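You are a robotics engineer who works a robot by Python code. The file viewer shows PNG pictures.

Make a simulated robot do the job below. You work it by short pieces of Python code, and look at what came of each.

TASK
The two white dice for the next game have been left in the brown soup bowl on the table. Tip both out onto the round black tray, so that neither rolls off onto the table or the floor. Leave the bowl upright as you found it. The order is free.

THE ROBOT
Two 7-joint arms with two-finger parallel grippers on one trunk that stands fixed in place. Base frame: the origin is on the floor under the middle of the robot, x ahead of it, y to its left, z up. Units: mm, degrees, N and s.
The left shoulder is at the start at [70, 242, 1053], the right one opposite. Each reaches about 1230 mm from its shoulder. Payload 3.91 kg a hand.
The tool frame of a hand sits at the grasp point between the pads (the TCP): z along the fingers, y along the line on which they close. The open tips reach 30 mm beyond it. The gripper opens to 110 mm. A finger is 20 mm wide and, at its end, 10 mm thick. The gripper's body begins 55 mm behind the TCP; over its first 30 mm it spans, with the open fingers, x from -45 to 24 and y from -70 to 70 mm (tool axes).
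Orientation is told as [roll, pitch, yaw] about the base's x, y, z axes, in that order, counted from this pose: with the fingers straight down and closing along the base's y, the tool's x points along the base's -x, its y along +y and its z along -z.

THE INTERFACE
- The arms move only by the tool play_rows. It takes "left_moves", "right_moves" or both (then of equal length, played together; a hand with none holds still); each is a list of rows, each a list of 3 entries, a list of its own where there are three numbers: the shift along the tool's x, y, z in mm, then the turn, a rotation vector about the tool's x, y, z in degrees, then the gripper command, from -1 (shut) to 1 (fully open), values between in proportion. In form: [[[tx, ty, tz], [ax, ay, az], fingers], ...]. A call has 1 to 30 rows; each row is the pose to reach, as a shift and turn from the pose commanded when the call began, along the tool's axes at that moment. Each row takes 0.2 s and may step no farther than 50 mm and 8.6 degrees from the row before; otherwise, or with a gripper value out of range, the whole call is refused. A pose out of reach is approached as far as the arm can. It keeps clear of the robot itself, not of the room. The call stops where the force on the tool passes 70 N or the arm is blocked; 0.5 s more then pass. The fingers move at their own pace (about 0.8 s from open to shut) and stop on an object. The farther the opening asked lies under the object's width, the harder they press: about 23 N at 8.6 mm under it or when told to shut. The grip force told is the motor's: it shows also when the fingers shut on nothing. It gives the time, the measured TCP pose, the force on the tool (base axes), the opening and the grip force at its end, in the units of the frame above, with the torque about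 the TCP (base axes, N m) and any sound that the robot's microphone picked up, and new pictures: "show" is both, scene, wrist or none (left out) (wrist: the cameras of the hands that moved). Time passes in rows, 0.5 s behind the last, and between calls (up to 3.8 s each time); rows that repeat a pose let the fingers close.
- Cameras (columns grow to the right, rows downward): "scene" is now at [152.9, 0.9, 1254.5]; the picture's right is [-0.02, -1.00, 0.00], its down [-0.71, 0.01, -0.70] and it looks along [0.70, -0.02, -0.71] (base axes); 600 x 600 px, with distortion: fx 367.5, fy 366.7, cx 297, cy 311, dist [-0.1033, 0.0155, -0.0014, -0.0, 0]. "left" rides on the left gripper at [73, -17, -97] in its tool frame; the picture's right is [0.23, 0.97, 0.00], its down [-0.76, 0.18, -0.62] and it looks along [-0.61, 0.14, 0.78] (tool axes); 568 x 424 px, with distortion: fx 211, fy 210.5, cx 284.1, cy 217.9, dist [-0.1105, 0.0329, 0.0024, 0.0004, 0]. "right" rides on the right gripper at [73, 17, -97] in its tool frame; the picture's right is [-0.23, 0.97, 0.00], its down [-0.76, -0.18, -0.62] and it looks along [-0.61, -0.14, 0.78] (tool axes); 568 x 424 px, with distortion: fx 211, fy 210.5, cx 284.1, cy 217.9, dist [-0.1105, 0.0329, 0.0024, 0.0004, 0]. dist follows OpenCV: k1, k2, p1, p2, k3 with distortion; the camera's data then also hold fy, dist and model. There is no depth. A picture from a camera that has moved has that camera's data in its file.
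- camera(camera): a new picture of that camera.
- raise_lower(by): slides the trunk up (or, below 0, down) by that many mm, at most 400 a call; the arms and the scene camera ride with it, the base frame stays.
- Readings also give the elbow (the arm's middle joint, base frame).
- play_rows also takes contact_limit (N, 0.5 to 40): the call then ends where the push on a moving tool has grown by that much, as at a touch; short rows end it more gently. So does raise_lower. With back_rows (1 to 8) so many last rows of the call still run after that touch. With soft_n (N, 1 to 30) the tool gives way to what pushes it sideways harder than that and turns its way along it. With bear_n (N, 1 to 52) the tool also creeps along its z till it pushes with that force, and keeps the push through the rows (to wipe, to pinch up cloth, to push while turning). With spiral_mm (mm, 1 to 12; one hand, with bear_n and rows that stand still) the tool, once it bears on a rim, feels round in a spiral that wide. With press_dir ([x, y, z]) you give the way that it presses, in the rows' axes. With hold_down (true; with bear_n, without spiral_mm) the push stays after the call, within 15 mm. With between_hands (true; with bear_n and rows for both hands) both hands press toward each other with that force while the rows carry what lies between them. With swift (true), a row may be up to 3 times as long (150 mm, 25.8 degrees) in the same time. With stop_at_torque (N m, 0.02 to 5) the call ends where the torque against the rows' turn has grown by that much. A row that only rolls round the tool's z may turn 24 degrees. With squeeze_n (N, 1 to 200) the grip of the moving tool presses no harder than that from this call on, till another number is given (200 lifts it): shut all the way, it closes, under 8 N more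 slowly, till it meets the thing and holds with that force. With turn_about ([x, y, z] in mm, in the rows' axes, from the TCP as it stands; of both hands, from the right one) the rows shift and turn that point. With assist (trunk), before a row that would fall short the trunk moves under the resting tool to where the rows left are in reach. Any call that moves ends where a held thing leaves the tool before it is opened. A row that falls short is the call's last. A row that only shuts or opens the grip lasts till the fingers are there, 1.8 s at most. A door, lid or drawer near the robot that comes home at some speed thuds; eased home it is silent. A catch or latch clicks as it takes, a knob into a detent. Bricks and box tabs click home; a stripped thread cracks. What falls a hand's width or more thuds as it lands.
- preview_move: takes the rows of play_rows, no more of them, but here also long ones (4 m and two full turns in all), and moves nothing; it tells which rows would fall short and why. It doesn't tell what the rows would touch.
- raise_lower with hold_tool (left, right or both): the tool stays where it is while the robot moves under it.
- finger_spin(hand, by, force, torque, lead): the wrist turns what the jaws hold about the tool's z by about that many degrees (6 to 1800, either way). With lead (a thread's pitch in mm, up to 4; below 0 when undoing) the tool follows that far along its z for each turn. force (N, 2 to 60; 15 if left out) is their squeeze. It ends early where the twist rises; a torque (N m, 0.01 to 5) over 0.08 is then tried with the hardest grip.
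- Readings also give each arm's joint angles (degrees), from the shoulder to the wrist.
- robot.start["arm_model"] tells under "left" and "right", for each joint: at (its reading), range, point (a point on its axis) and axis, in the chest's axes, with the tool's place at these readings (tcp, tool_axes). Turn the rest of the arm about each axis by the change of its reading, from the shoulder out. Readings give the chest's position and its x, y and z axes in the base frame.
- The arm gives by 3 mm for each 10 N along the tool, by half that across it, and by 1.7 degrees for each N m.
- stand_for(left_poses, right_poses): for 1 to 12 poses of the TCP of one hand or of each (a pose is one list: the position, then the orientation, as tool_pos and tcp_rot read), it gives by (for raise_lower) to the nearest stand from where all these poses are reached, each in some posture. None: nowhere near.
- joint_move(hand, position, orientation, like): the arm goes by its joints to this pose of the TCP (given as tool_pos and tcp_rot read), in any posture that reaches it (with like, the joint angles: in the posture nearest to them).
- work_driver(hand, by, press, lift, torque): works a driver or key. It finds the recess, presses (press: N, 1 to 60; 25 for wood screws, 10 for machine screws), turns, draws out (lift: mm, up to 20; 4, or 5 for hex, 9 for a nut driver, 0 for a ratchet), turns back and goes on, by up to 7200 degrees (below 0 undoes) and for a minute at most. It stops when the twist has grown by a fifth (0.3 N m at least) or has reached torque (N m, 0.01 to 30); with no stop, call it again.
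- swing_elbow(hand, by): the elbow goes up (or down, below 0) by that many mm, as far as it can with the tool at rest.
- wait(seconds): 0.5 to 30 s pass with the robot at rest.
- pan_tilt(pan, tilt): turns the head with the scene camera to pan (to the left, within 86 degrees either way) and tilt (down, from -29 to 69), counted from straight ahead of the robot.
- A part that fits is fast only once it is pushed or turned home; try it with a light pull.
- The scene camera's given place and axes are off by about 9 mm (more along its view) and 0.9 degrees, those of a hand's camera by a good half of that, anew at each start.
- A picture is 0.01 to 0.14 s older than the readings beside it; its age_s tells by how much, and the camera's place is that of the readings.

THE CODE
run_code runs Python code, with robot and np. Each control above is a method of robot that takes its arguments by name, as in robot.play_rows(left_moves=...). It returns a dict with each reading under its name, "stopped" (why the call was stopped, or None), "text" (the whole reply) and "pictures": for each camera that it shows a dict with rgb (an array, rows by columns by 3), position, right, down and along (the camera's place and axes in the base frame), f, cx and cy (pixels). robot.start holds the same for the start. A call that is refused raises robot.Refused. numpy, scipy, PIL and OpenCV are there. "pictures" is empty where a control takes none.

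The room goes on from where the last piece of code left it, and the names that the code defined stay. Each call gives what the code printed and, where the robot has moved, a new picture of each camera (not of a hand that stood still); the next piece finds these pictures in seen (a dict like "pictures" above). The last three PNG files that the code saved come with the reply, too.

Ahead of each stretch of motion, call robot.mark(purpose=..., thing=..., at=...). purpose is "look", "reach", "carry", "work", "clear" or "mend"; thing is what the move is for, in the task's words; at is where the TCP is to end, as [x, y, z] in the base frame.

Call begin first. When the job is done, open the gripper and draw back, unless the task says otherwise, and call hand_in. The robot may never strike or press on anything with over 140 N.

Request:
begin()

```text
The code runs in /workdir/runs/start0.
t: 0.0
left_tool_pos: [691.0, 448.2, 1023.7]
left_tcp_rot: [0.0, 0.1, 0.1]
left_wrist_force: [0.1, -0.6, -0.3]
left_torque: [0.01, -0.01, -0.01]
left_width: 109.9
left_finger_force: 0.1
left_joint angles: [74.3, 65.0, -50.8, 109.1, 91.3, -115.3, 42.0]
left_elbow: [321.4, 720.4, 1005.6]
right_tool_pos: [872.1, -125.5, 1005.0]
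right_tcp_rot: [-0.1, 0.0, 0.0]
right_wrist_force: [-0.3, 0.3, 0.8]
right_torque: [0.01, 0.0, -0.02]
right_width: 110.1
right_finger_force: 0.0
right_joint angles: [88.1, 31.0, -70.6, 85.9, -93.5, 107.9, -126.0]
right_elbow: [552.7, -491.6, 1050.2]
trunk travel left (down, up): [-498.0, 442.0]
chest position: [9.7, 1.4, 1052.4]
chest axes: [[1.0, 0.0002, -0.0099], [-0.0002, 1.0, -0.0022], [0.0099, 0.0022, 0.9999]]
head pan, tilt: [-1.2, 44.9]
at 0 s; pictures: scene, right, left
```

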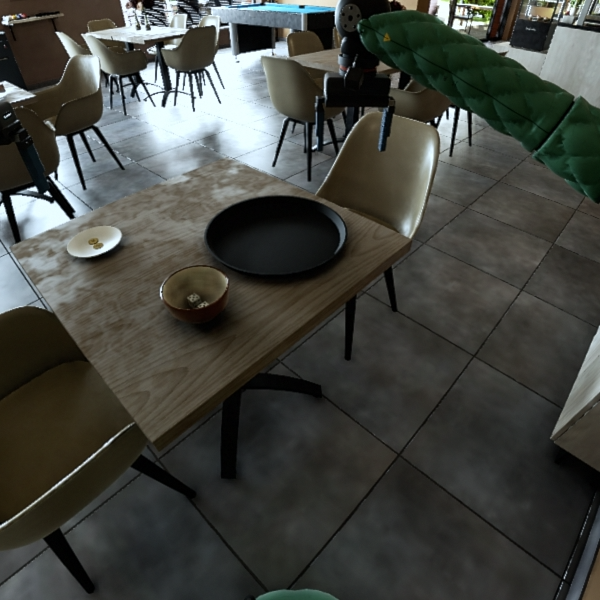

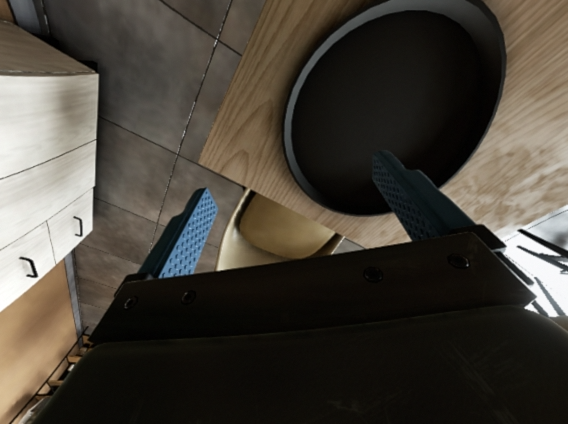

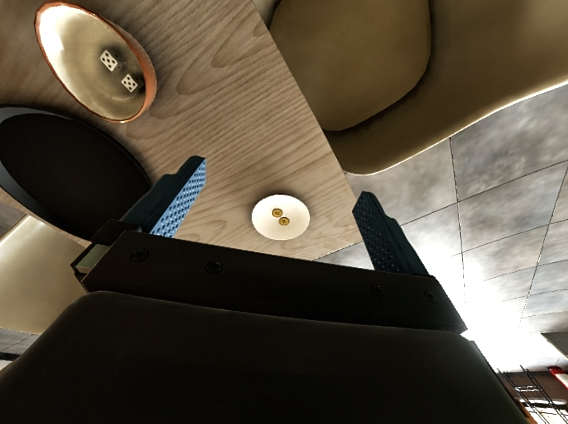

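```python
import cv2, json
from PIL import Image
S=robot.start
print(S.keys())
for k,p in S['pictures'].items():
    print(k,{a:b for a,b in p.items() if a!='rgb'})
print(S['arm_model'])
P0=S['pictures']
def crop(p,box,s,fn,gamma=1.0):
    im=p['rgb'][box[1]:box[3],box[0]:box[2]]
    im=(255*(im/255.)**gamma).astype(np.uint8)
    im=cv2.resize(im,None,fx=s,fy=s,interpolation=cv2.INTER_CUBIC)
    Image.fromarray(im).save(fn)
crop(P0['scene'],(140,180,370,340),5,'a.png',0.6)
crop(P0['left'],(0,0,200,250),4,'b.png',0.7)
crop(P0['right'],(260,0,520,240),4,'c.png',0.7)
```

```text
dict_keys(['stopped', 'text', 't', 'left_tool_pos', 'left_tcp_rot', 'left_wrist_force', 'left_torque', 'left_width', 'left_finger_force', 'left_joint angles', 'left_elbow', 'right_tool_pos', 'right_tcp_rot', 'right_wrist_force', 'right_torque', 'right_width', 'right_finger_force', 'right_joint angles', 'right_elbow', 'trunk travel left (down, up)', 'chest position', 'chest axes', 'head pan, tilt', 'pictures', 'arm_model'])
scene {'position': array([1.5290e+02, 9.0000e-01, 1.2545e+03]), 'right': array([-0.0203, -0.9998,  0.0024]), 'down': array([-0.713 ,  0.0128, -0.701 ]), 'along': array([ 0.7009, -0.016 , -0.7131]), 'f': 367.5, 'cx': 297.0, 'cy': 311.0, 'fy': 366.7, 'dist': array([-0.1033,  0.0155, -0.0014, -0.    ,  0.    ]), 'model': 'radial', 'age_s': 0.038}
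right {'position': array([ 797.5, -106.8, 1102.1]), 'right': array([ 0.2274,  0.9738, -0.0022]), 'down': array([ 0.7618, -0.1765,  0.6233]), 'along': array([ 0.6066, -0.1434, -0.782 ]), 'f': 211.0, 'cx': 284.1, 'cy': 217.9, 'fy': 210.5, 'dist': array([-0.1105,  0.0329,  0.0024,  0.0004,  0.    ]), 'model': 'radial', 'age_s': 0.031}
left {'position': array([ 618.5,  432.6, 1121.3]), 'right': array([-2.266e-01,  9.740e-01, -9.000e-04]), 'down': array([0.7625, 0.1779, 0.622 ]), 'along': array([ 0.606 ,  0.1402, -0.783 ]), 'f': 211.0, 'cx': 284.1, 'cy': 217.9, 'fy': 210.5, 'dist': array([-0.1105,  0.0329,  0.0024,  0.0004,  0.    ]), 'model': 'radial', 'age_s': 0.05}
{'left': {'at': [74.25, 65.01, -50.84, 109.11, 91.33, -115.27, 42.03], 'range': [[-66.0, 170.0], [-23.0, 147.0], [-147.0, 147.0], [2.0, 144.0], [-164.0, 164.0], [-115.0, 115.0], [-172.0, 172.0]], 'point': [[59.5, 153.5, 1.7], [59.5, 240.2, 1.9], [125.7, 387.3, -15.7], [311.3, 718.3, -41.1], [441.9, 649.1, 30.1], [667.2, 442.9, 178.4], [668.2, 443.2, 123.4]], 'axis': [[0.0, -1.0, -0.0022], [0.2618, -0.0021, 0.9651], [-0.4077, -0.9066, 0.1086], [0.3494, -0.2648, -0.8988], [-0.6636, 0.6072, -0.4369], [-0.6694, -0.7427, -0.0156], [-0.0187, -0.0041, 0.9998]], 'slides': [False, False, False, False, False, False, False], 'tcp': [670.7, 443.7, -11.6], 'tool_axes': [[-0.9998, 0.0, -0.0187], [0.0, 1.0, 0.0041], [0.0187, 0.0041, -0.9998]]}, 'right': {'at': [88.14, 30.97, -70.63, 85.91, -93.46, 107.89, -125.96], 'range': [[-66.0, 170.0], [-23.0, 147.0], [-147.0, 147.0], [2.0, 144.0], [-164.0, 164.0], [-115.0, 115.0], [-172.0, 172.0]], 'point': [[59.5, -158.2, 1.0], [59.5, -244.8, 0.8], [198.6, -328.3, -2.5], [541.4, -493.1, 1.7], [660.1, -391.4, 51.2], [847.8, -130.2, 159.9], [848.8, -130.1, 104.9]], 'axis': [[0.0, -1.0, -0.0022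], [-0.0225, 0.0022, -0.9997], [0.8572, -0.5145, -0.0205], [-0.1494, -0.2865, 0.9464], [0.5528, 0.7694, 0.3202], [-0.8094, 0.5872, -0.0137], [0.0191, 0.0031, -0.9998]], 'slides': [False, False, False, False, False, False, False], 'tcp': [851.4, -129.6, -30.0], 'tool_axes': [[-0.9998, -0.0001, -0.0191], [-0.0001, 1.0, 0.0031], [0.0191, 0.0031, -0.9998]]}}
at 0 s; pictures: a.png, b.png, c.png
```

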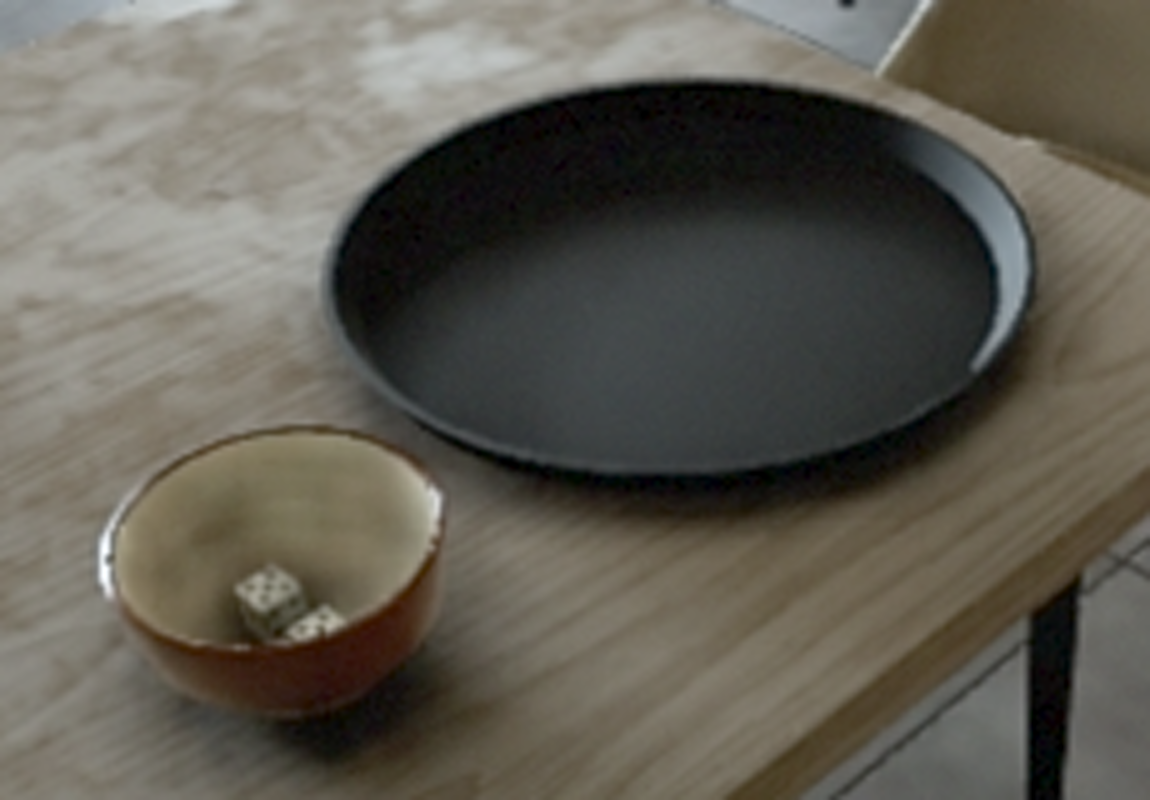

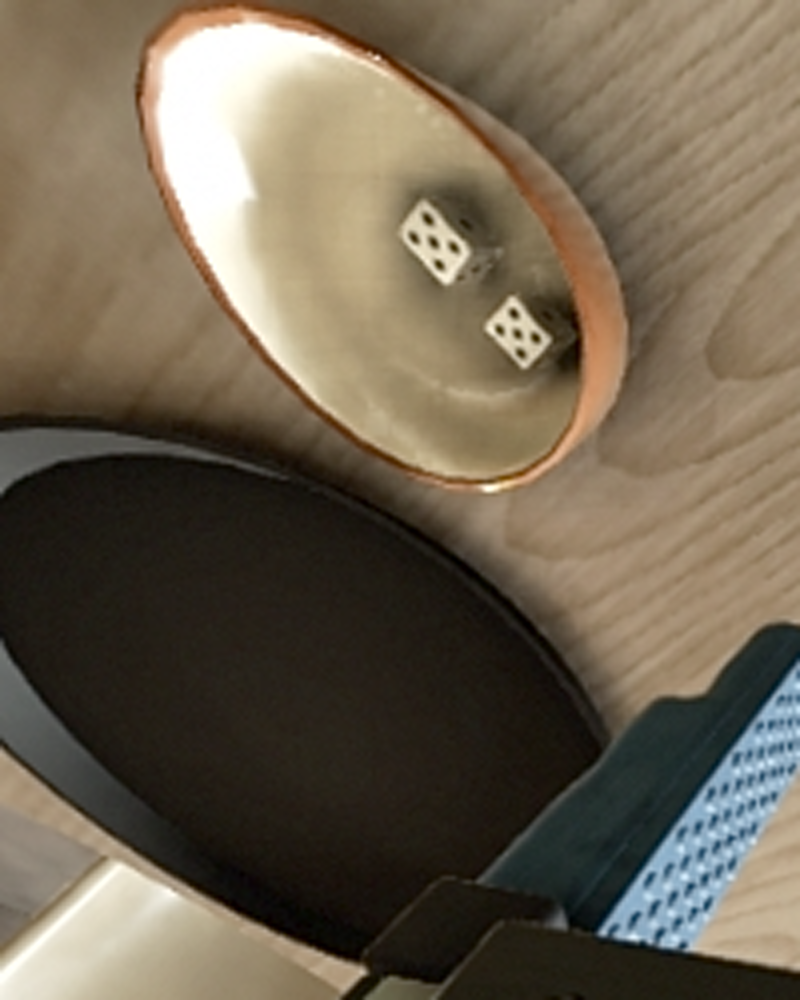

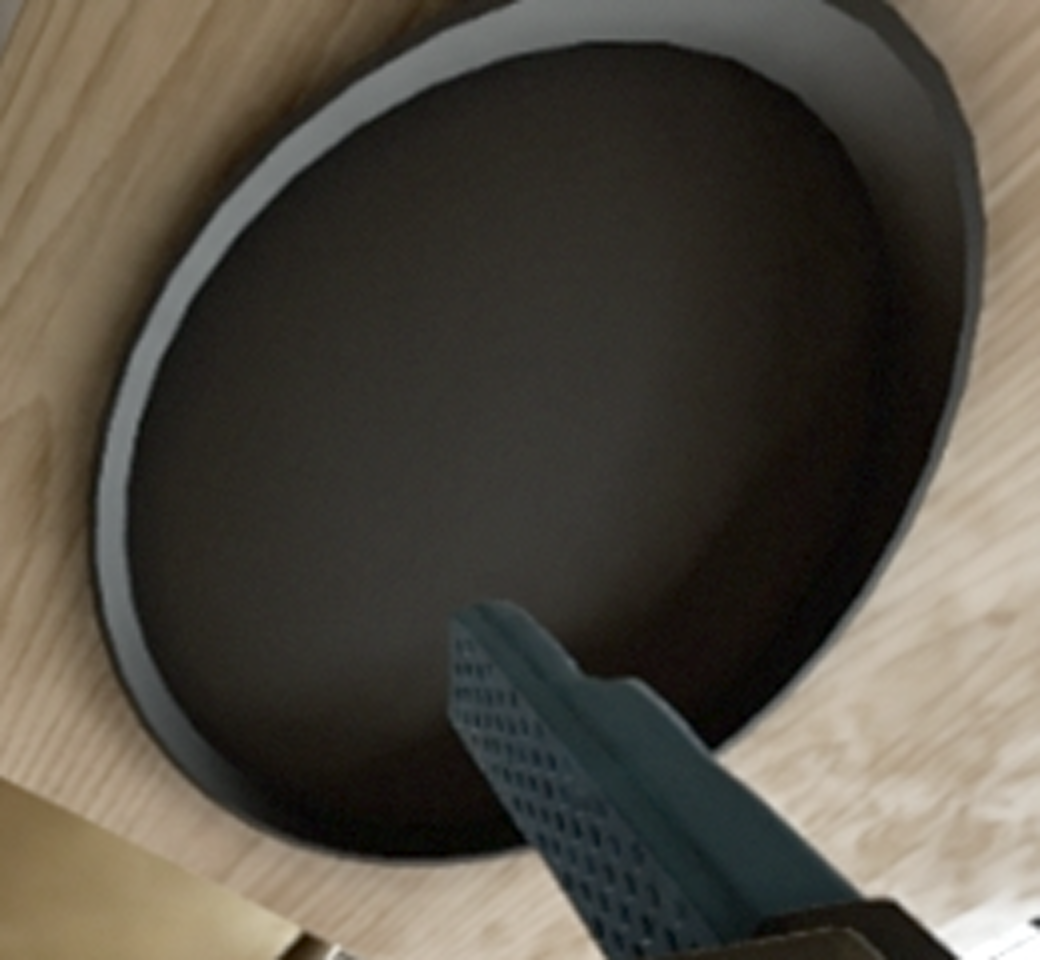

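```python
from scipy.optimize import least_squares
from scipy.spatial.transform import Rotation as Rot
def K(p): return np.array([[p['f'],0,p['cx']],[0,p['fy'],p['cy']],[0,0,1.]])
def Rc(p): return np.array([p['right'],p['down'],p['along']]).T
def rays(p,uv):
    uv=np.array(uv,float).reshape(-1,1,2)
    n=cv2.undistortPointsIter(uv,K(p),np.array(p['dist'],float),None,None,(cv2.TERM_CRITERIA_COUNT|cv2.TERM_CRITERIA_EPS,100,1e-9)).reshape(-1,2)
    d=np.c_[n,np.ones(len(n))]@Rc(p).T
    return d/np.linalg.norm(d,axis=1)[:,None]
def onz(p,uv,z):
    d=rays(p,uv); o=np.array(p['position'])
    return o+d*((z-o[2])/d[:,2])[:,None]
def proj(p,X):
    X=(np.array(X,float).reshape(-1,3)-p['position'])@Rc(p)
    uv,_=cv2.projectPoints(X,np.zeros(3),np.zeros(3),K(p),np.array(p['dist'],float))
    return uv.reshape(-1,2)
def tri(obs):
    A=np.zeros((3,3));b=np.zeros(3)
    for p,uv in obs:
        d=rays(p,uv)[0];M=np.eye(3)-np.outer(d,d);A+=M;b+=M@p['position']
    X=np.linalg.solve(A,b)
    return X,[np.round(proj(p,X)[0]-np.array(uv).ravel(),1) for p,uv in obs]
def unc(pts,box,s): return (np.array(pts,float)+0.5)/s-0.5+np.array(box[:2])
sc,L,R_=P0['scene'],P0['left'],P0['right']
bs=unc([(100,570),(120,505),(170,460),(230,434),(300,424),(370,436),(425,470),(446,510),(435,555),(400,597),(340,635),(270,652),(200,650),(140,625)],(140,180),5)
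bl=unc([(138,90),(160,25),(215,5),(300,17),(385,53),(470,115),(540,195),(585,290),(592,380),(560,462),(490,492),(400,470),(310,413),(230,322),(165,205)],(0,0),4)
ts=unc([(325,285),(350,215),(420,150),(540,100),(700,78),(860,98),(980,165),(1037,260),(1000,355),(900,425),(780,465),(650,475),(520,460),(410,410),(345,345)],(140,180),5)
tr=unc([(88,540),(110,400),(175,250),(280,130),(400,45),(890,10),(960,110),(986,230),(965,400),(900,560),(810,680),(720,755),(520,852),(420,866),(300,850),(190,785),(115,670)],(260,0),4)
def fit(sets,x0):
    def f(x):
        return np.concatenate([np.linalg.norm(onz(p,uv,x[2])[:,:2]-x[:2],axis=1)-x[3] for p,uv in sets])
    r=least_squares(f,x0);return np.round(r.x,1),np.round(r.fun,1)
print(fit([(sc,bs),(L,bl)],[650,180,800,65]))
print(fit([(sc,ts),(R_,tr)],[900,50,780,160]))
for z in (780,800,820,840):
  for p,uv in ((sc,bs),(L,bl)):
    X=onz(p,uv,z);r=least_squares(lambda x:np.linalg.norm(X[:,:2]-x[:2],axis=1)-x[2],[650,180,60]);print(z,r.x.round(1),r.fun.std().round(2))
print('die1',tri([(sc,unc([(268,585)],(140,180),5)),(L,unc([(436,241)],(0,0),4))]))
print('die2',tri([(sc,unc([(316,625)],(140,180),5)),(L,unc([(518,332)],(0,0),4))]))
print('corner',tri([(sc,(411,240)),(R_,(198.5,163))]))
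print('coin',tri([(sc,(93.5,241.5)),(L,(277,212.5))]),tri([(sc,(98,245.5)),(L,(284,221))]))
print('coin',tri([(sc,(93.5,241.5)),(L,(284,221))]),tri([(sc,(98,245.5)),(L,(277,212.5))]))
crop(sc,(0,130,450,480),2.5,'a.png',0.6)
```

```text
(array([682.7, 185.9, 788.7,  65.5]), array([ 1.3,  1.1,  1.4,  1.1,  0.2, -1.6, -1.3,  0.4,  0.2,  0.3,  1.8,
        1.5,  1.2,  0.2, -0.3, -0.5, -1.4, -1.7, -0.9, -0.4, -0.3, -1. ,
       -2.1, -0.4, -0.1, -0.8,  1.2,  0.8, -0. ]))
(array([933.8,  36.8, 750.8, 175.4]), array([-1. , -2.3, -2.6, -3.5, -0.7,  3. , -0.9,  1. ,  0.1, -0.6,  1. ,
        0.7,  1.7, -1.3, -2.2,  0.4, -1.2, -0.2, -1.4, -2.4,  0.2,  0.5,
        1.5,  2.8,  4.7,  3.4, -1. , -2. , -0.9,  1.5,  1.7,  0.2]))
780 [691.9 190.1  67.3] 0.72
780 [684.9 178.9  66.7] 0.64
800 [669.2 182.1  64.5] 0.69
800 [681.  193.8  62.8] 0.6
820 [646.5 174.2  61.6] 0.66
820 [677.1 208.6  58.9] 0.57
840 [623.8 166.2  58.8] 0.63
840 [673.2 223.5  55. ] 0.53
die1 (array([666.84297156, 189.43191205, 773.39325132]), [array([-0.3,  0.5]), array([-0.6,  0.6])])
die2 (array([698.4376467 , 183.31162139, 723.65094919]), [array([ 0.4, -0.6]), array([ 0.6, -0.6])])
corner (array([ 919.02502291, -305.07713336,  726.71354515]), [array([ 0.2, -0.1]), array([ 0.2, -0.1])])
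coin (array([888.97598176, 479.90451875, 756.64627705]), [array([ 0.2, -0.2]), array([ 0.2, -0.2])]) (array([949.56864465, 510.45140067, 703.70555589]), [array([ 0.5, -0.6]), array([ 0.6, -0.5])])
coin (array([929.09664344, 505.28276646, 730.14652815]), [array([ 0.4, -0.4]), array([ 0.4, -0.4])]) (array([905.80733029, 483.18999243, 733.30700839]), [array([ 0.3, -0.4]), array([ 0.4, -0.4])])
at 0 s; pictures: a.png
```

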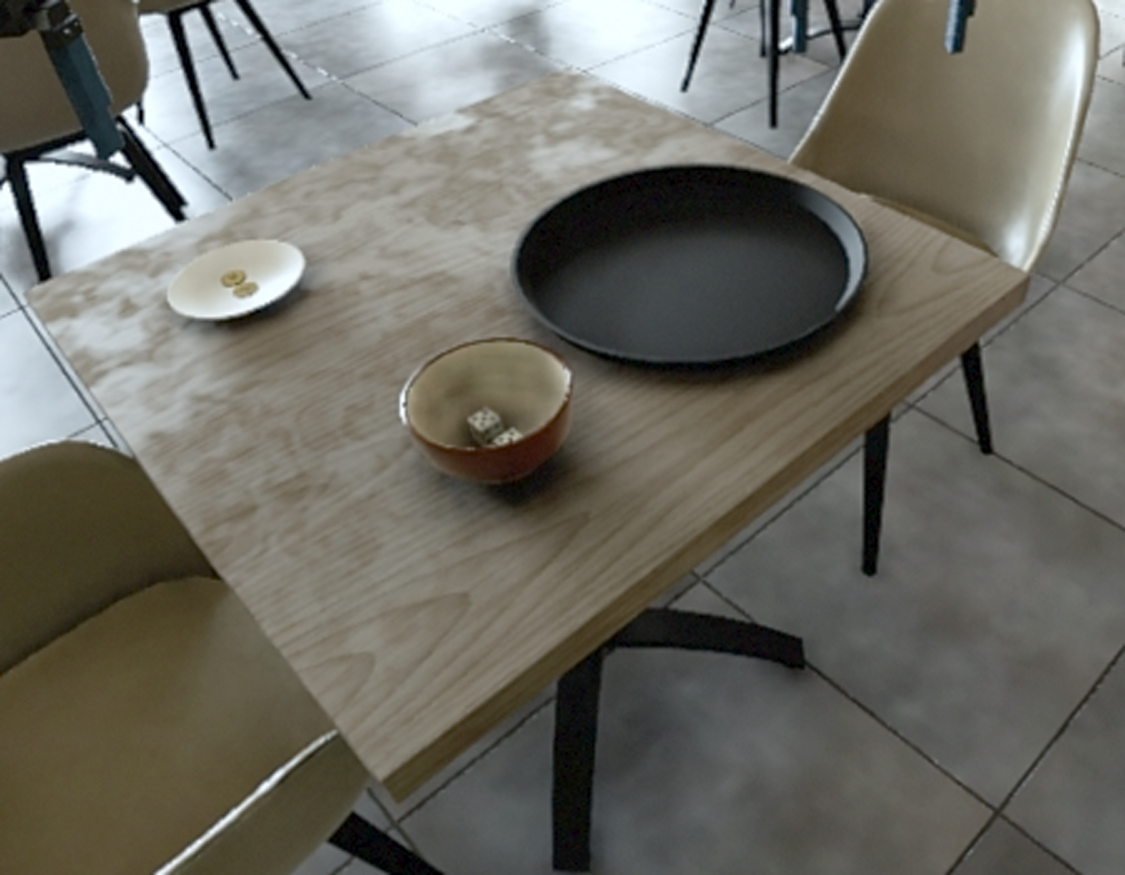

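```python
print('die1',tri([(sc,unc([(268,585)],(140,180),5)),(L,unc([(518,332)],(0,0),4))]))
print('die2',tri([(sc,unc([(316,625)],(140,180),5)),(L,unc([(436,241)],(0,0),4))]))
d=onz(L,unc([(486,325),(516,295),(552,338),(524,369)],(0,0),4),748);print(np.linalg.norm(d-np.roll(d,1,0),axis=1))
# table corners
tc=unc([(385,782),(1027,273),(575,70),(25,293)],(0,130),2.5)
for z in (720,725): 
    c=onz(sc,tc,z);print(c.round(0),np.linalg.norm(c-np.roll(c,1,0),axis=1))
# tray floor
tf=unc([(127,520),(150,390),(240,230),(400,105),(590,42),(740,60),(850,150),(885,260),(150,660),(200,745)],(260,0),4)
for z in (720,725,730,735,750):
    X=onz(R_,tf,z);r=least_squares(lambda x:np.linalg.norm(X[:,:2]-x[:2],axis=1)-x[2],[930,40,150]);print('floor',z,r.x.round(1),r.fun.std().round(2))
X=onz(R_,tr,751);r=least_squares(lambda x:np.linalg.norm(X[:,:2]-x[:2],axis=1)-x[2],[930,40,150]);print(r.x)
# silhouettes -> r(z) upper bounds
for p,uv,rim in ((sc,unc([(135,645),(180,688),(240,712),(300,717),(360,698),(410,660),(438,610)],(140,180),5),bs),(L,unc([(500,122),(560,178),(605,250),(627,330),(618,400)],(0,0),4),bl)):
    X=onz(p,rim,789);c=least_squares(lambda x:np.linalg.norm(X[:,:2]-x[:2],axis=1)-x[2],[650,180,60]).x
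    for z in range(789,720,-6):
        print(z,np.linalg.norm(onz(p,uv,z)[:,:2]-c[:2],axis=1).round(1))
```

```text
die1 (array([694.19628499, 198.35556585, 749.30280686]), [array([ 0.1, -0.1]), array([ 0.1, -0.1])])
die2 (array([669.12810187, 174.59708834, 750.59503828]), [array([ 0., -0.]), array([0., 0.])])
[18.27046963 19.16700601 17.26353616 19.27228762]
[[ 397.  215.  720.]
 [ 933. -308.  720.]
 [1453.  214.  720.]
 [ 931.  750.  720.]] [755.51816344 749.72858765 737.26898063 748.67919579]
[[ 395.  213.  725.]
 [ 926. -306.  725.]
 [1441.  212.  725.]
 [ 924.  743.  725.]] [748.45064086 742.71522387 730.37217071 741.67564859]
floor 720 [942.3  43.2 168.2] 0.83
floor 725 [940.4  41.2 166. ] 0.82
floor 730 [938.5  39.3 163.8] 0.81
floor 735 [936.6  37.3 161.6] 0.8
floor 750 [931.   31.4 155. ] 0.77
[934.29710548  37.87609565 175.7366535 ]
789 [ 72.9  85.   95.  101.1 100.2  93.7  82.3]
783 [69.6 80.  89.3 95.2 94.4 88.3 77.8]
777 [66.9 75.3 83.7 89.3 88.6 82.9 73.5]
771 [64.7 70.8 78.1 83.5 82.7 77.7 69.6]
765 [63.2 66.6 72.6 77.6 76.9 72.6 66.1]
759 [62.4 62.8 67.2 71.7 71.2 67.6 63. ]
753 [62.3 59.3 61.9 65.8 65.4 62.9 60.4]
747 [62.9 56.4 56.8 59.9 59.7 58.4 58.5]
741 [64.2 54.1 51.8 54.1 54.  54.3 57.2]
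735 [66.2 52.4 47.2 48.2 48.5 50.5 56.6]
729 [68.7 51.5 42.9 42.4 43.  47.3 56.7]
723 [71.8 51.3 39.  36.6 37.6 44.6 57.6]
789 [71.1 75.2 77.1 76.9 73.7]
783 [68.7 72.3 73.9 73.8 71.1]
777 [66.5 69.5 70.8 70.7 68.5]
771 [64.4 66.7 67.6 67.6 66.1]
765 [62.4 64.  64.4 64.5 63.7]
759 [60.6 61.3 61.2 61.4 61.5]
753 [59.  58.7 58.1 58.4 59.3]
747 [57.5 56.2 54.9 55.3 57.4]
741 [56.3 53.8 51.8 52.3 55.5]
735 [55.2 51.5 48.7 49.4 53.9]
729 [54.4 49.3 45.6 46.5 52.4]
723 [53.8 47.3 42.5 43.6 51.1]
at 0 s; pictures: none, as the robot has not moved
```

```python
from scipy.spatial.transform import Slerp
R0=np.diag([-1.,1,-1]); Z=np.array([0,0,1.])
def rv(a,deg): return Rot.from_rotvec(np.array(a,float)/np.linalg.norm(a)*np.radians(deg)).as_matrix()
def toR(rpy): return Rot.from_euler('xyz',rpy,degrees=True).as_matrix()@R0
def torpy(R): return Rot.from_matrix(R@R0.T).as_euler('xyz',degrees=True)
def meas(r): return np.array(r['left_tool_pos'],float),toR(r['left_tcp_rot'])
cmd=meas(S)
def mkrows(poses,g,base=None):
    p0,Ra=base or cmd
    gs=g if hasattr(g,'__len__') else [g]*len(poses)
    return [[(Ra.T@(p-p0)).tolist(),np.degrees(Rot.from_matrix(Ra.T@R).as_rotvec()).tolist(),float(x)] for (p,R),x in zip(poses,gs)]
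def steps(poses,base=None):
    q=[base or cmd]+list(poses)
    return np.round([[np.linalg.norm(b[0]-a[0]),np.degrees(Rot.from_matrix(a[1].T@b[1]).magnitude())] for a,b in zip(q,q[1:])],1)
def play(poses,g,**k):
    global cmd,last
    last=robot.play_rows(left_moves=mkrows(poses,g),**k)
    cmd=poses[-1] if last['stopped'] is None else meas(last)
    print(last['text']);print('cmd',cmd[0].round(1),torpy(cmd[1]).round(1))
    return last
def ease(n): t=np.arange(1,n+1)/n; return t*t*(3-2*t)
def lerp(a,b,s): return a[0]+(b[0]-a[0])*s, Slerp([0,1],Rot.from_matrix([a[1],b[1]]))(float(np.clip(s,0,1))).as_matrix()
def gw(w): return w/55-1
az=np.radians(150); er=np.array([np.cos(az),np.sin(az),0]); dd=np.cross(er,Z)
print(er,dd)
ax=np.cross(Z,dd)  # positive turn tips the bowl toward dd
def grasp(C,Rb=65.5,al=42,be=10,dep=7):
    Rg=np.array([-dd,np.cross(-Z,-dd),-Z]).T
    Rg=rv(np.cross(Z,er),be)@rv(ax,-al)@Rg
    return C+er*(Rb-4)-dd*5-Z*dep,Rg
C=np.array([682.7,185.9,788.7]); T=np.array([934,37.5,728])
G=grasp(C); PRE=(G[0]-G[1][:,2]*55+Z*25,G[1])
print(G[0],torpy(G[1]),PRE[0])
def hand(lip,th):
    Q=rv(ax,th); return lip+Q@(G[0]-(C+dd*65.5)),Q@G[1]
lipT=T-dd*10
seq=[PRE,G,(G[0]+Z*60,G[1]),hand(lipT+Z*60,50),hand(lipT+Z*25,90),hand(lipT+Z*22,120),hand(lipT+Z*22,132)]
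for p,R in seq: print(p.round(0),torpy(R).round(0),'wrist',(p-R[:,2]*190).round(0),'cam',(p+R@[73,-17,-97]).round(0))
pv=robot.preview_move(left_moves=mkrows(seq,0));print(pv)
```

```text
[-0.8660254  0.5        0.       ] [ 0.5        0.8660254 -0.       ]
[626.93943767 212.31987298 781.7       ] [-13.34781698 -41.22098618  68.88644904] [602.39171687 183.99700526 846.95201322]
[602. 184. 847.] [-13. -41.  69.] wrist [518.  86. 986.] cam [554.  74. 873.]
[627. 212. 782.] [-13. -41.  69.] wrist [542. 114. 921.] cam [578. 103. 808.]
[627. 212. 842.] [-13. -41.  69.] wrist [542. 114. 981.] cam [578. 103. 868.]
[850.  16. 838.] [-6.  8. 67.] wrist [ 842.   49. 1024.] cam [833. -40. 945.]
[872.  54. 824.] [-0. 48. 70.] wrist [921. 186. 951.] cam [896.  70. 943.]
[890.  85. 815.] [22. 77. 90.] wrist [961. 256. 855.] cam [942. 149. 905.]
[897.  96. 807.] [ 86.  83. 154.] wrist [970. 271. 809.] cam [957. 175. 878.]
{'stopped': None, 'text': 'every row is in reach', 'every row is in reach': '', 'pictures': {}}
at 0 s; pictures: scene
```

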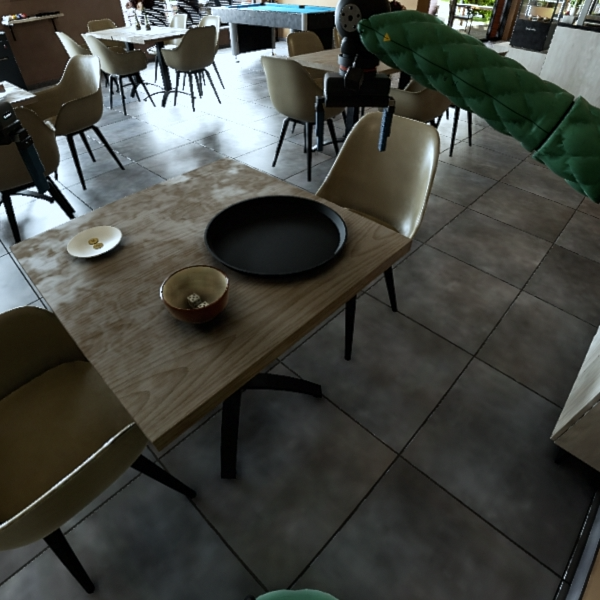

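```python
robot.mark(purpose="reach",thing="brown soup bowl",at=G[0].tolist())
ss=ease(16)
ps=[lerp(cmd,PRE,s) for s in ss]
ps=[(p+(Z*25-dd*20)*4*s*(1-s),R) for (p,R),s in zip(ps,ss)]
print(steps(ps).max(0))
r=play(ps,[gw(110+(38-110)*s) for s in ss])
```

```text
[30.9  7.1]
t: 4.3
left_tool_pos: [600.1, 183.8, 849.8]
left_tcp_rot: [-13.5, -41.1, 68.8]
left_wrist_force: [0.6, -0.4, 0.0]
left_torque: [0.01, -0.02, 0.01]
left_width: 38.3
left_finger_force: 0.1
left_joint angles: [101.0, 40.8, -109.9, 135.3, 60.1, -109.6, 156.2]
left_elbow: [497.7, 570.2, 1125.7]
right_tool_pos: [871.6, -126.9, 1004.9]
right_tcp_rot: [-0.1, 0.1, 0.0]
right_wrist_force: [0.7, -0.3, 1.2]
right_torque: [-0.01, 0.02, -0.02]
right_width: 110.1
right_finger_force: 0.2
right_joint angles: [88.4, 31.0, -71.1, 86.0, -93.2, 107.7, -125.8]
right_elbow: [552.7, -494.5, 1051.8]
left joints allow a turn about the tool's z of: [340.0, -20.0]
trunk travel left (down, up): [-498.0, 442.0]
chest position: [11.1, 0.9, 1052.6]
chest axes: [[0.9999, -0.0001, -0.0103], [0.0001, 1.0, -0.0003], [0.0103, 0.0003, 0.9999]]
head pan, tilt: [-1.2, 44.9]
cmd [602.4 184.  847. ] [-13.3 -41.2  68.9]
at 4 s; pictures: scene, left
```

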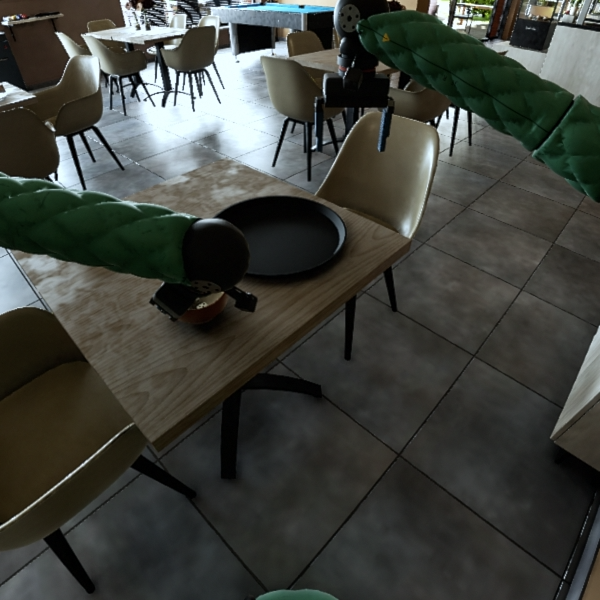

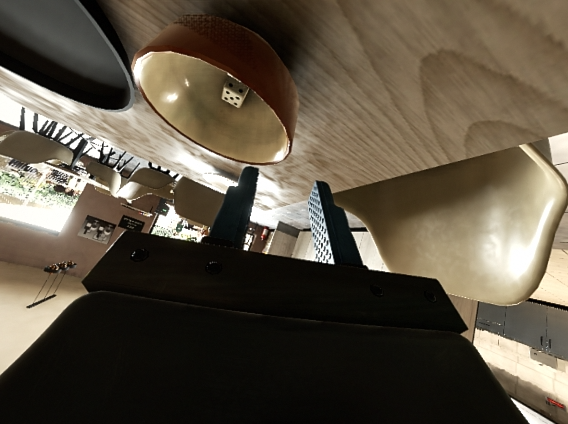

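```python
L1=seen['left'];print(L1['position'],L1['age_s'])
def circ(c,r,n=72): a=np.linspace(0,2*np.pi,n,endpoint=False);return np.array(c)+np.c_[r*np.cos(a),r*np.sin(a),0*a]
def over(p,box,s,fn,sets,gamma=0.7):
    im=p['rgb'][box[1]:box[3],box[0]:box[2]]
    im=cv2.resize((255*(im/255.)**gamma).astype(np.uint8),None,fx=s,fy=s,interpolation=cv2.INTER_CUBIC)
    for X,col in sets:
        for u in (proj(p,X)-box[:2]+.5)*s-.5:
            if np.abs(u).max()<5000: cv2.circle(im,(int(u[0]),int(u[1])),2,col,-1)
    Image.fromarray(im).save(fn)
p,R=meas(last)
tips=np.array([p+R@[x,y,30] for x in(-10,10) for y in(-19.1,19.1)])
over(L1,(110,0,350,220),5,'a.png',[(circ(C,65.5),(0,255,0)),(tips,(255,0,0)),(circ([934,37.5,751],175.5),(0,255,255))])
crop(seen['scene'],(120,190,300,340),5,'b.png',0.5)
```

```text
[550.1  74.5 875. ] 0.028
at 4 s; pictures: a.png, b.png
```

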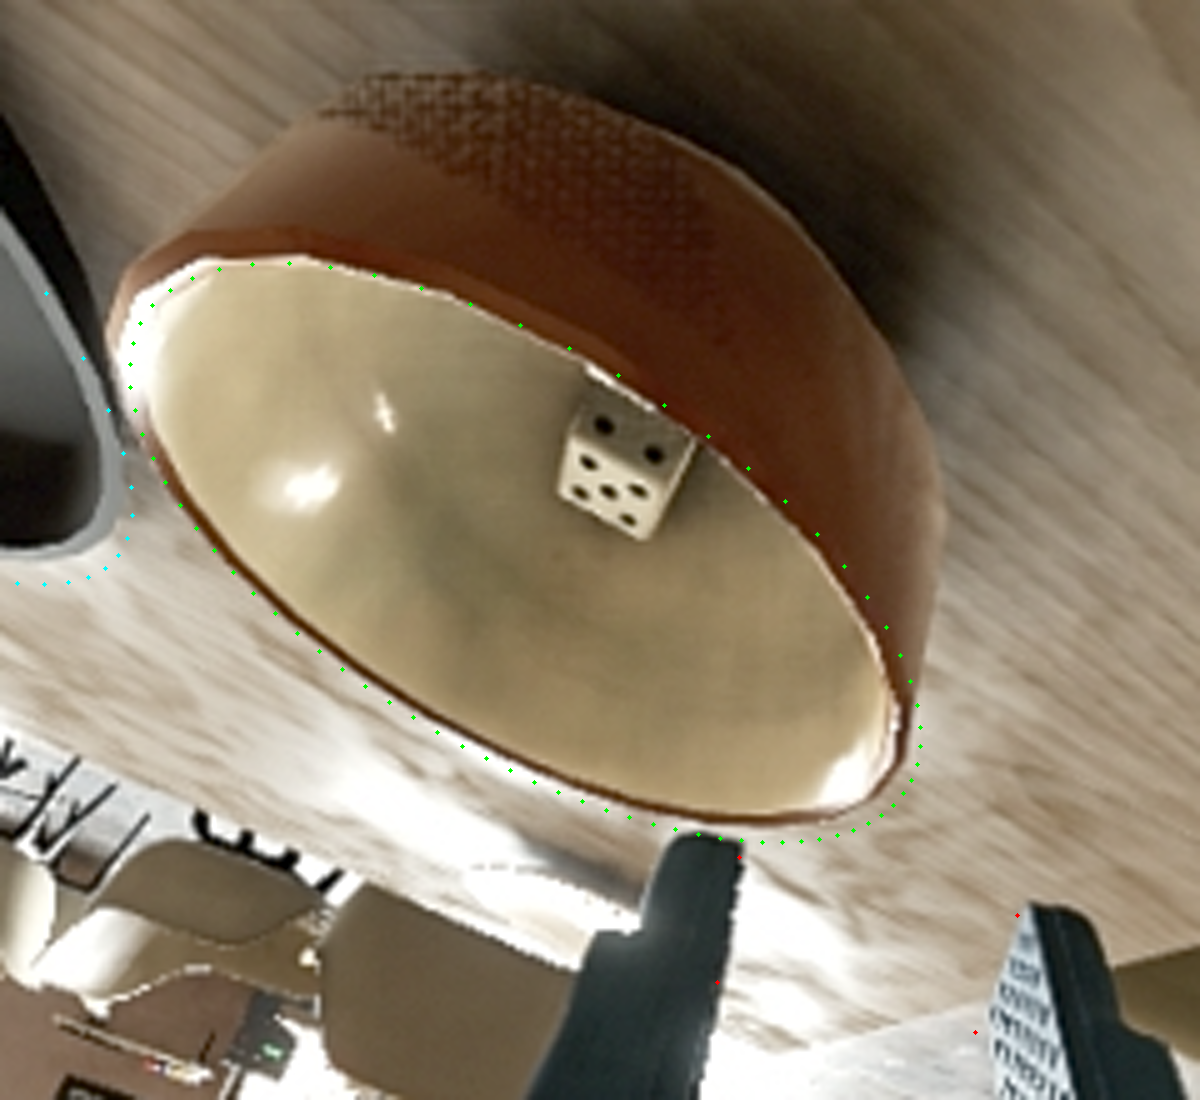

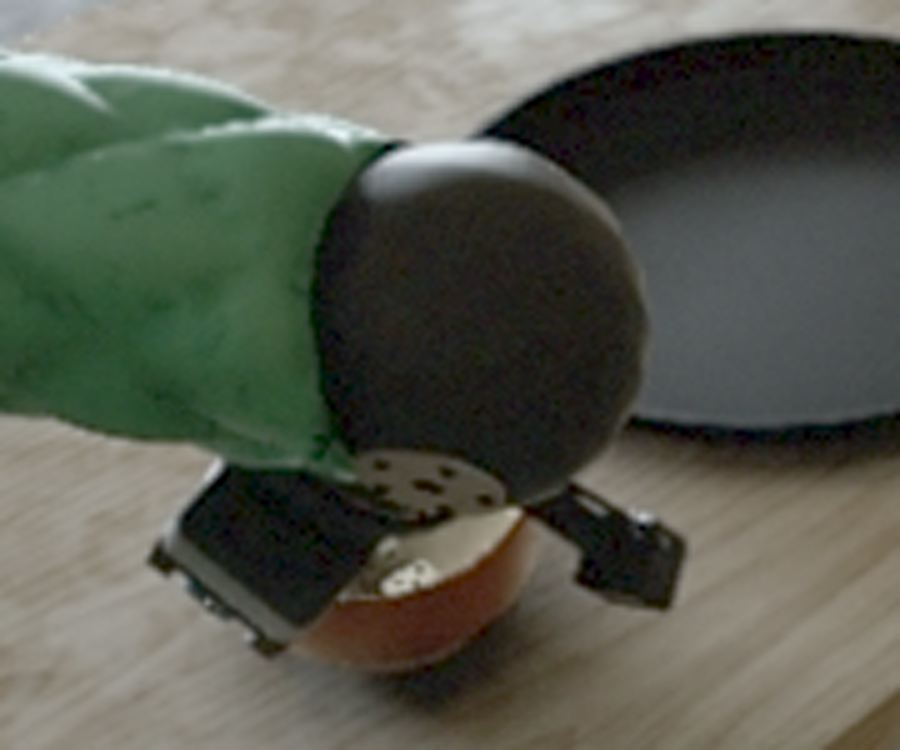

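```python
b1=unc([(115,350),(140,290),(205,257),(300,253),(450,290),(590,362),(700,432),(800,528),(870,628),(902,720),(880,795),(780,822),(650,810),(500,755),(350,663),(230,558),(150,450)],(110,0),5)
print(fit([(L,bl),(L1,b1)],[680,185,788,65]))
print(fit([(sc,bs),(L,bl),(L1,b1)],[680,185,788,65]))
for z in (782,785,788):
    X=onz(L1,b1,z);r=least_squares(lambda x:np.linalg.norm(X[:,:2]-x[:2],axis=1)-x[2],[650,180,60]);print(z,r.x.round(1),r.fun.std().round(2))
print(tri([(L1,unc([(609,491)],(110,0),5)),(L,unc([(518,332)],(0,0),4))]))
t1=[(85,0),(108,38),(126,70),(133,95),(125,108),(105,110),(60,97),(20,77)]
print(fit([(R_,tr),(L1,t1)],[930,40,750,175]))
print(fit([(sc,ts),(R_,tr),(L1,t1)],[930,40,750,175]))
```

```text
(array([684. , 184. , 787.1,  64.6]), array([ 0.8,  1.1,  0.5,  0.5,  1.5,  2.1,  2.1,  1.2, -0.4,  0.6,  0.3,
       -0.8,  1.2,  1. ,  0.6,  1.2,  0.4, -0.2, -0.6, -0.9, -1.9, -1.3,
       -1.8, -1.8, -0.8,  0.5, -2. , -1.1, -0.6, -1.3, -0.5,  0.3]))
(array([684.2, 185.1, 787. ,  65.2]), array([ 3.2,  3.3,  3.4,  2.8,  1.2, -1.3, -1.8, -0.5, -0.9, -0.7,  1.1,
        1.4,  1.7,  1.4,  1.3,  1.3,  0.5,  0.1,  0.8,  1. ,  0.7, -0.5,
       -2.1, -0.9, -0.7, -1.1,  1.3,  1.4,  1.1,  1.5,  0.8,  0.2, -0.2,
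       -0.6, -1.7, -1.3, -2. , -2.4, -1.7, -0.7, -3.5, -2.6, -1.8, -2. ,
       -0.8,  0.4]))
782 [692.4 189.9  67.5] 0.82
785 [687.8 186.2  65.3] 0.79
788 [683.2 182.4  63.1] 0.77
(array([695.75733143, 195.59259765, 746.26811039]), [array([ 1., -0.]), array([-0.3,  0.5])])
(array([936.8,  37.2, 745.5, 176.6]), array([ 0.3, -0.9,  0.7,  0. , -0.5,  3.3,  3.8,  4.9,  6. ,  7.6,  5.8,
        0.9, -1.4, -0.7,  1.1,  1.2, -0.2,  2.5, -3.1, -4.5, -5.5, -7.7,
       -7.6, -0.2, -5.6]))
(array([937.6,  36.5, 746.4, 176.3]), array([-0.3, -0.4,  0.3,  0.2,  3.1,  6. ,  0.6,  0.8, -1.5, -3. , -1.6,
       -1.9, -0.4, -2.6, -2.5,  0. , -0.8,  1.1,  0.7,  0.3,  4.3,  4.7,
        5.6,  6.4,  7.6,  5.5,  0.2, -2.6, -2. , -0.1,  0.2, -0.9,  5. ,
       -0.6, -2.3, -3.8, -6.8, -7.9, -2.3, -8.3]))
at 4 s; pictures: none, as the robot has not moved
```

```python
C=np.array([685,184,786.5]);G=grasp(C,65.5,dep=8)
print(robot.preview_move(left_moves=mkrows([G],gw(38)))['text'])
a=cmd[0];m=G[0]-G[1][:,2]*30+Z*8
ps=[((1-s)**2*a+2*s*(1-s)*m+s*s*G[0],G[1]) for s in ease(8)]
robot.mark(purpose="reach",thing="brown soup bowl",at=G[0].tolist())
r=play(ps,gw(38),contact_limit=5)
```

```text
every row is in reach
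t: 8.5
left_tool_pos: [628.3, 210.0, 780.8]
left_tcp_rot: [-13.5, -41.1, 68.8]
left_wrist_force: [0.0, -0.7, -0.1]
left_torque: [0.0, 0.03, -0.01]
left_width: 38.3
left_finger_force: 0.0
left_joint angles: [96.8, 42.6, -114.4, 131.4, 51.8, -104.7, 154.0]
left_elbow: [491.2, 584.8, 1085.6]
right_tool_pos: [871.7, -126.7, 1004.8]
right_tcp_rot: [-0.1, 0.1, 0.0]
right_wrist_force: [0.0, -0.4, -0.9]
right_torque: [-0.01, 0.0, -0.02]
right_width: 110.1
right_finger_force: 0.0
right_joint angles: [88.4, 31.0, -71.1, 86.0, -93.2, 107.8, -125.8]
right_elbow: [552.7, -494.5, 1051.8]
left joints allow a turn about the tool's z of: [340.0, -30.0]
trunk travel left (down, up): [-498.0, 442.0]
chest position: [10.7, 1.5, 1052.3]
chest axes: [[0.9999, 0.0, -0.0104], [0.0, 1.0, -0.0005], [0.0104, 0.0005, 0.9999]]
head pan, tilt: [-1.2, 44.9]
cmd [629.2 210.4 778.5] [-13.3 -41.2  68.9]
at 8 s; pictures: scene, left
```

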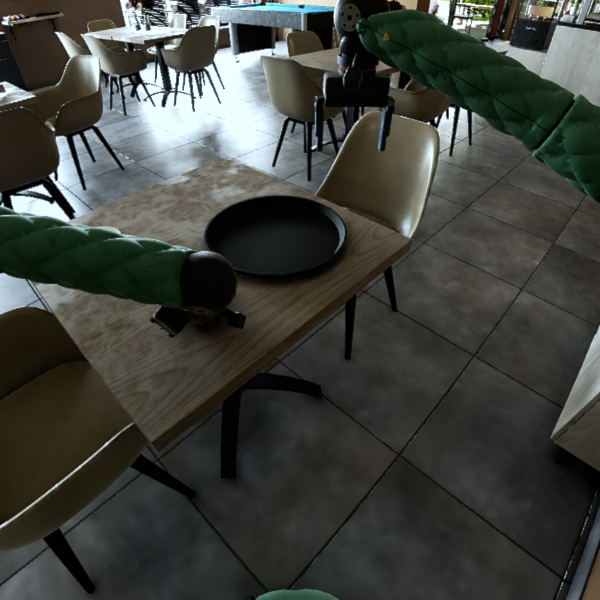

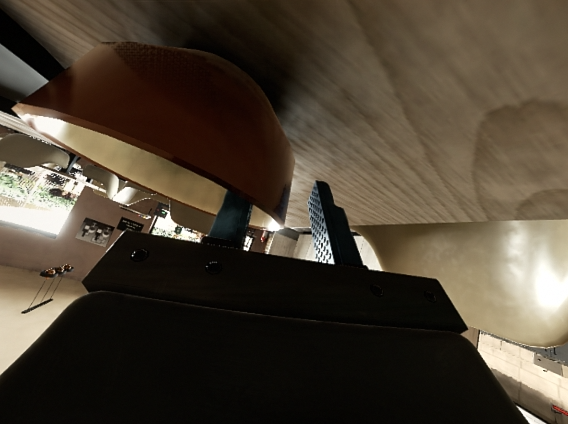

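```python
L2=seen['left']
over(L2,(0,0,380,280),3,'a.png',[(circ(C,65.5),(0,255,0))],0.5)
r=play([cmd],-1,show='wrist')
L3=r['pictures']['left']
over(L3,(0,0,380,280),3,'b.png',[(circ(C,65.5),(0,255,0))],0.5)
```

```text
t: 9.2
left_tool_pos: [628.9, 208.7, 780.7]
left_tcp_rot: [-13.3, -41.1, 68.6]
left_wrist_force: [0.5, -1.5, 0.2]
left_mean force: [0.34, 0.01, 0.1]
left_torque: [0.02, 0.09, -0.02]
left_width: 12.7
left_finger_force: 23.6
left_joint angles: [96.8, 42.6, -114.3, 131.2, 52.0, -104.7, 153.8]
left_elbow: [491.2, 584.8, 1085.6]
right_tool_pos: [871.7, -126.8, 1004.7]
right_tcp_rot: [-0.1, 0.1, 0.0]
right_wrist_force: [0.0, 0.0, -0.3]
right_mean force: [0.0, -0.1, 0.11]
right_torque: [0.01, 0.0, -0.02]
right_width: 110.1
right_finger_force: 0.0
right_joint angles: [88.4, 31.0, -71.0, 86.0, -93.2, 107.8, -125.8]
right_elbow: [552.7, -494.5, 1051.8]
left joints allow a turn about the tool's z of: [340.0, -30.0]
trunk travel left (down, up): [-498.0, 442.0]
chest position: [10.8, 1.4, 1052.3]
chest axes: [[0.9999, -0.0001, -0.0105], [0.0001, 1.0, -0.0004], [0.0105, 0.0004, 0.9999]]
head pan, tilt: [-1.2, 44.9]
cmd [629.2 210.4 778.5] [-13.3 -41.2  68.9]
at 9 s; pictures: scene, left, a.png, b.png
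```

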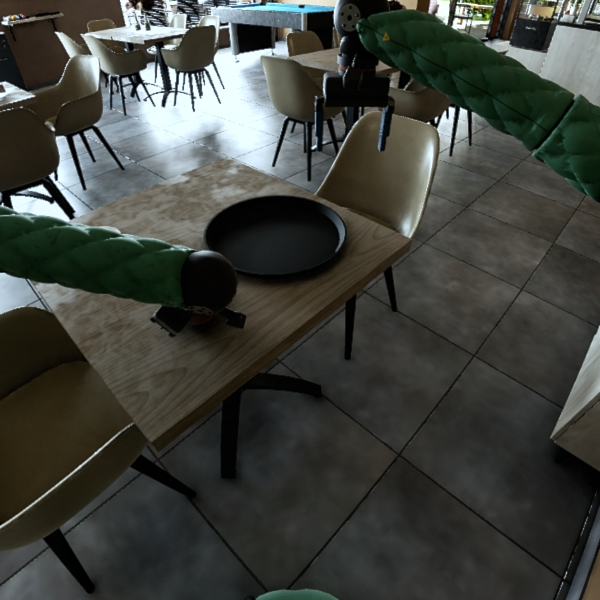

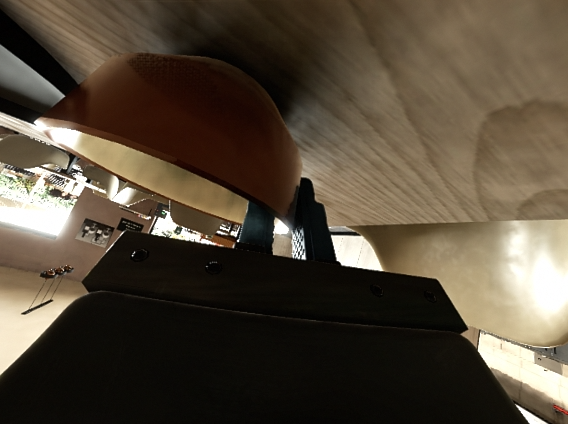

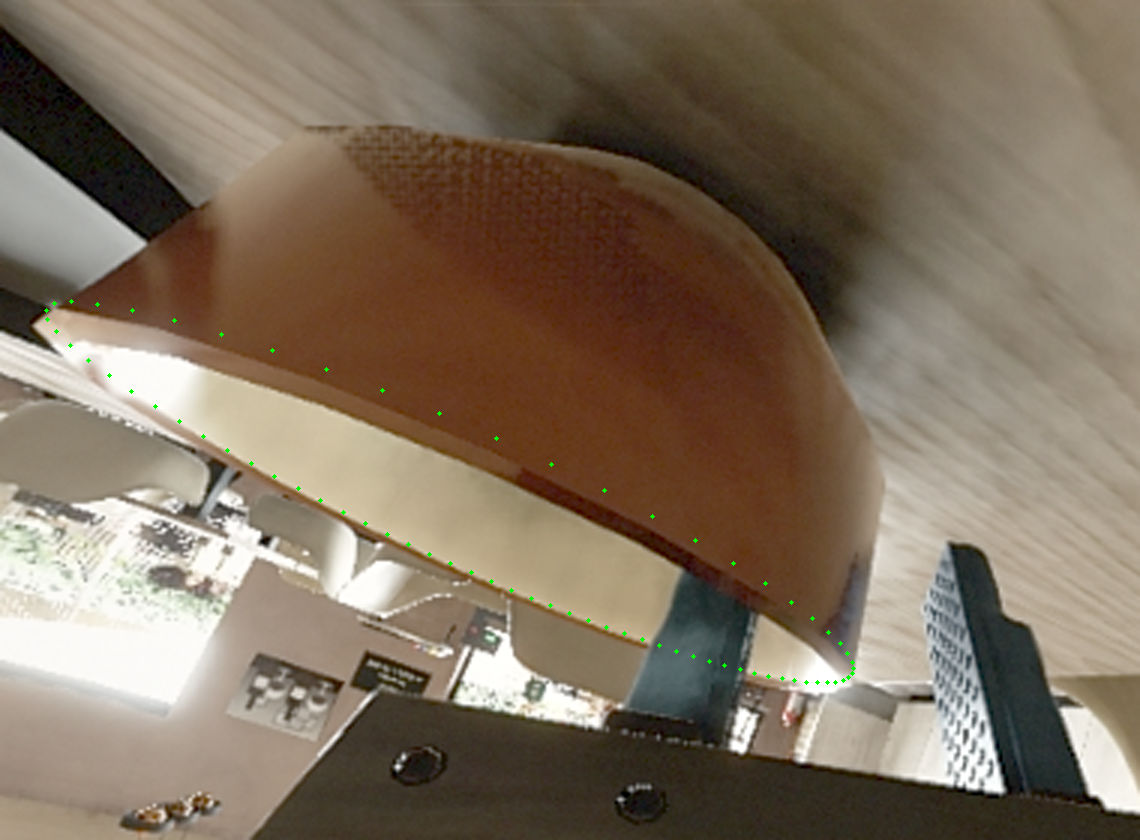

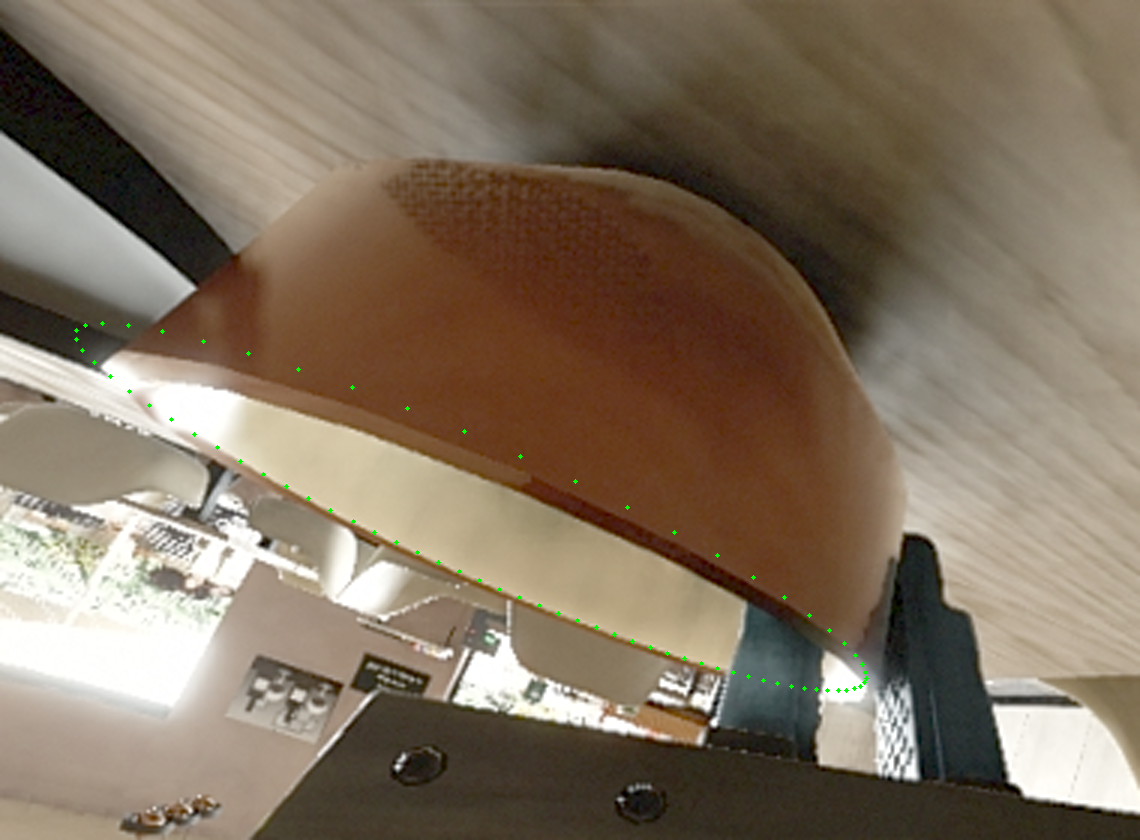

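```python
Gm=meas(last); Gc=cmd
UP=(G[0]+Z*60-er*10,G[1])
robot.mark(purpose="carry",thing="brown soup bowl",at=[850,20,830])
ps=[(G[0]+Z*60*s-er*10*s*s,G[1]) for s in ease(6)]
r=play(ps,-1,show='wrist')
L4=r['pictures']['left']
def held(X,pose): return (np.array(X)-Gm[0])@Gm[1]@pose[1].T+pose[0]
over(L4,(0,0,380,280),3,'b.png',[(held(circ(C,65.5),meas(r)),(0,255,0))],0.5)
```

```text
t: 10.9
left_tool_pos: [636.1, 204.4, 839.7]
left_tcp_rot: [-13.5, -41.2, 68.8]
left_wrist_force: [0.8, 0.2, 0.0]
left_torque: [0.11, 0.11, 0.09]
left_width: 4.7
left_finger_force: 22.5
left_joint angles: [101.4, 42.8, -111.6, 131.6, 57.4, -106.1, 151.4]
left_elbow: [485.9, 584.6, 1123.2]
right_tool_pos: [871.5, -126.8, 1004.8]
right_tcp_rot: [-0.1, 0.1, 0.0]
right_wrist_force: [-0.2, -0.6, 0.6]
right_torque: [0.01, -0.04, 0.01]
right_width: 110.1
right_finger_force: 0.0
right_joint angles: [88.4, 31.0, -71.1, 86.0, -93.2, 107.7, -125.8]
right_elbow: [552.7, -494.5, 1051.8]
left joints allow a turn about the tool's z of: [330.0, -30.0]
trunk travel left (down, up): [-498.0, 442.0]
chest position: [10.6, 0.3, 1052.2]
chest axes: [[0.9999, 0.0, -0.0102], [0.0, 1.0, -0.0005], [0.0102, 0.0005, 0.9999]]
head pan, tilt: [-1.2, 44.9]
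cmd [637.9 205.4 838.5] [-13.3 -41.2  68.9]
at 11 s; pictures: scene, left, b.png
```

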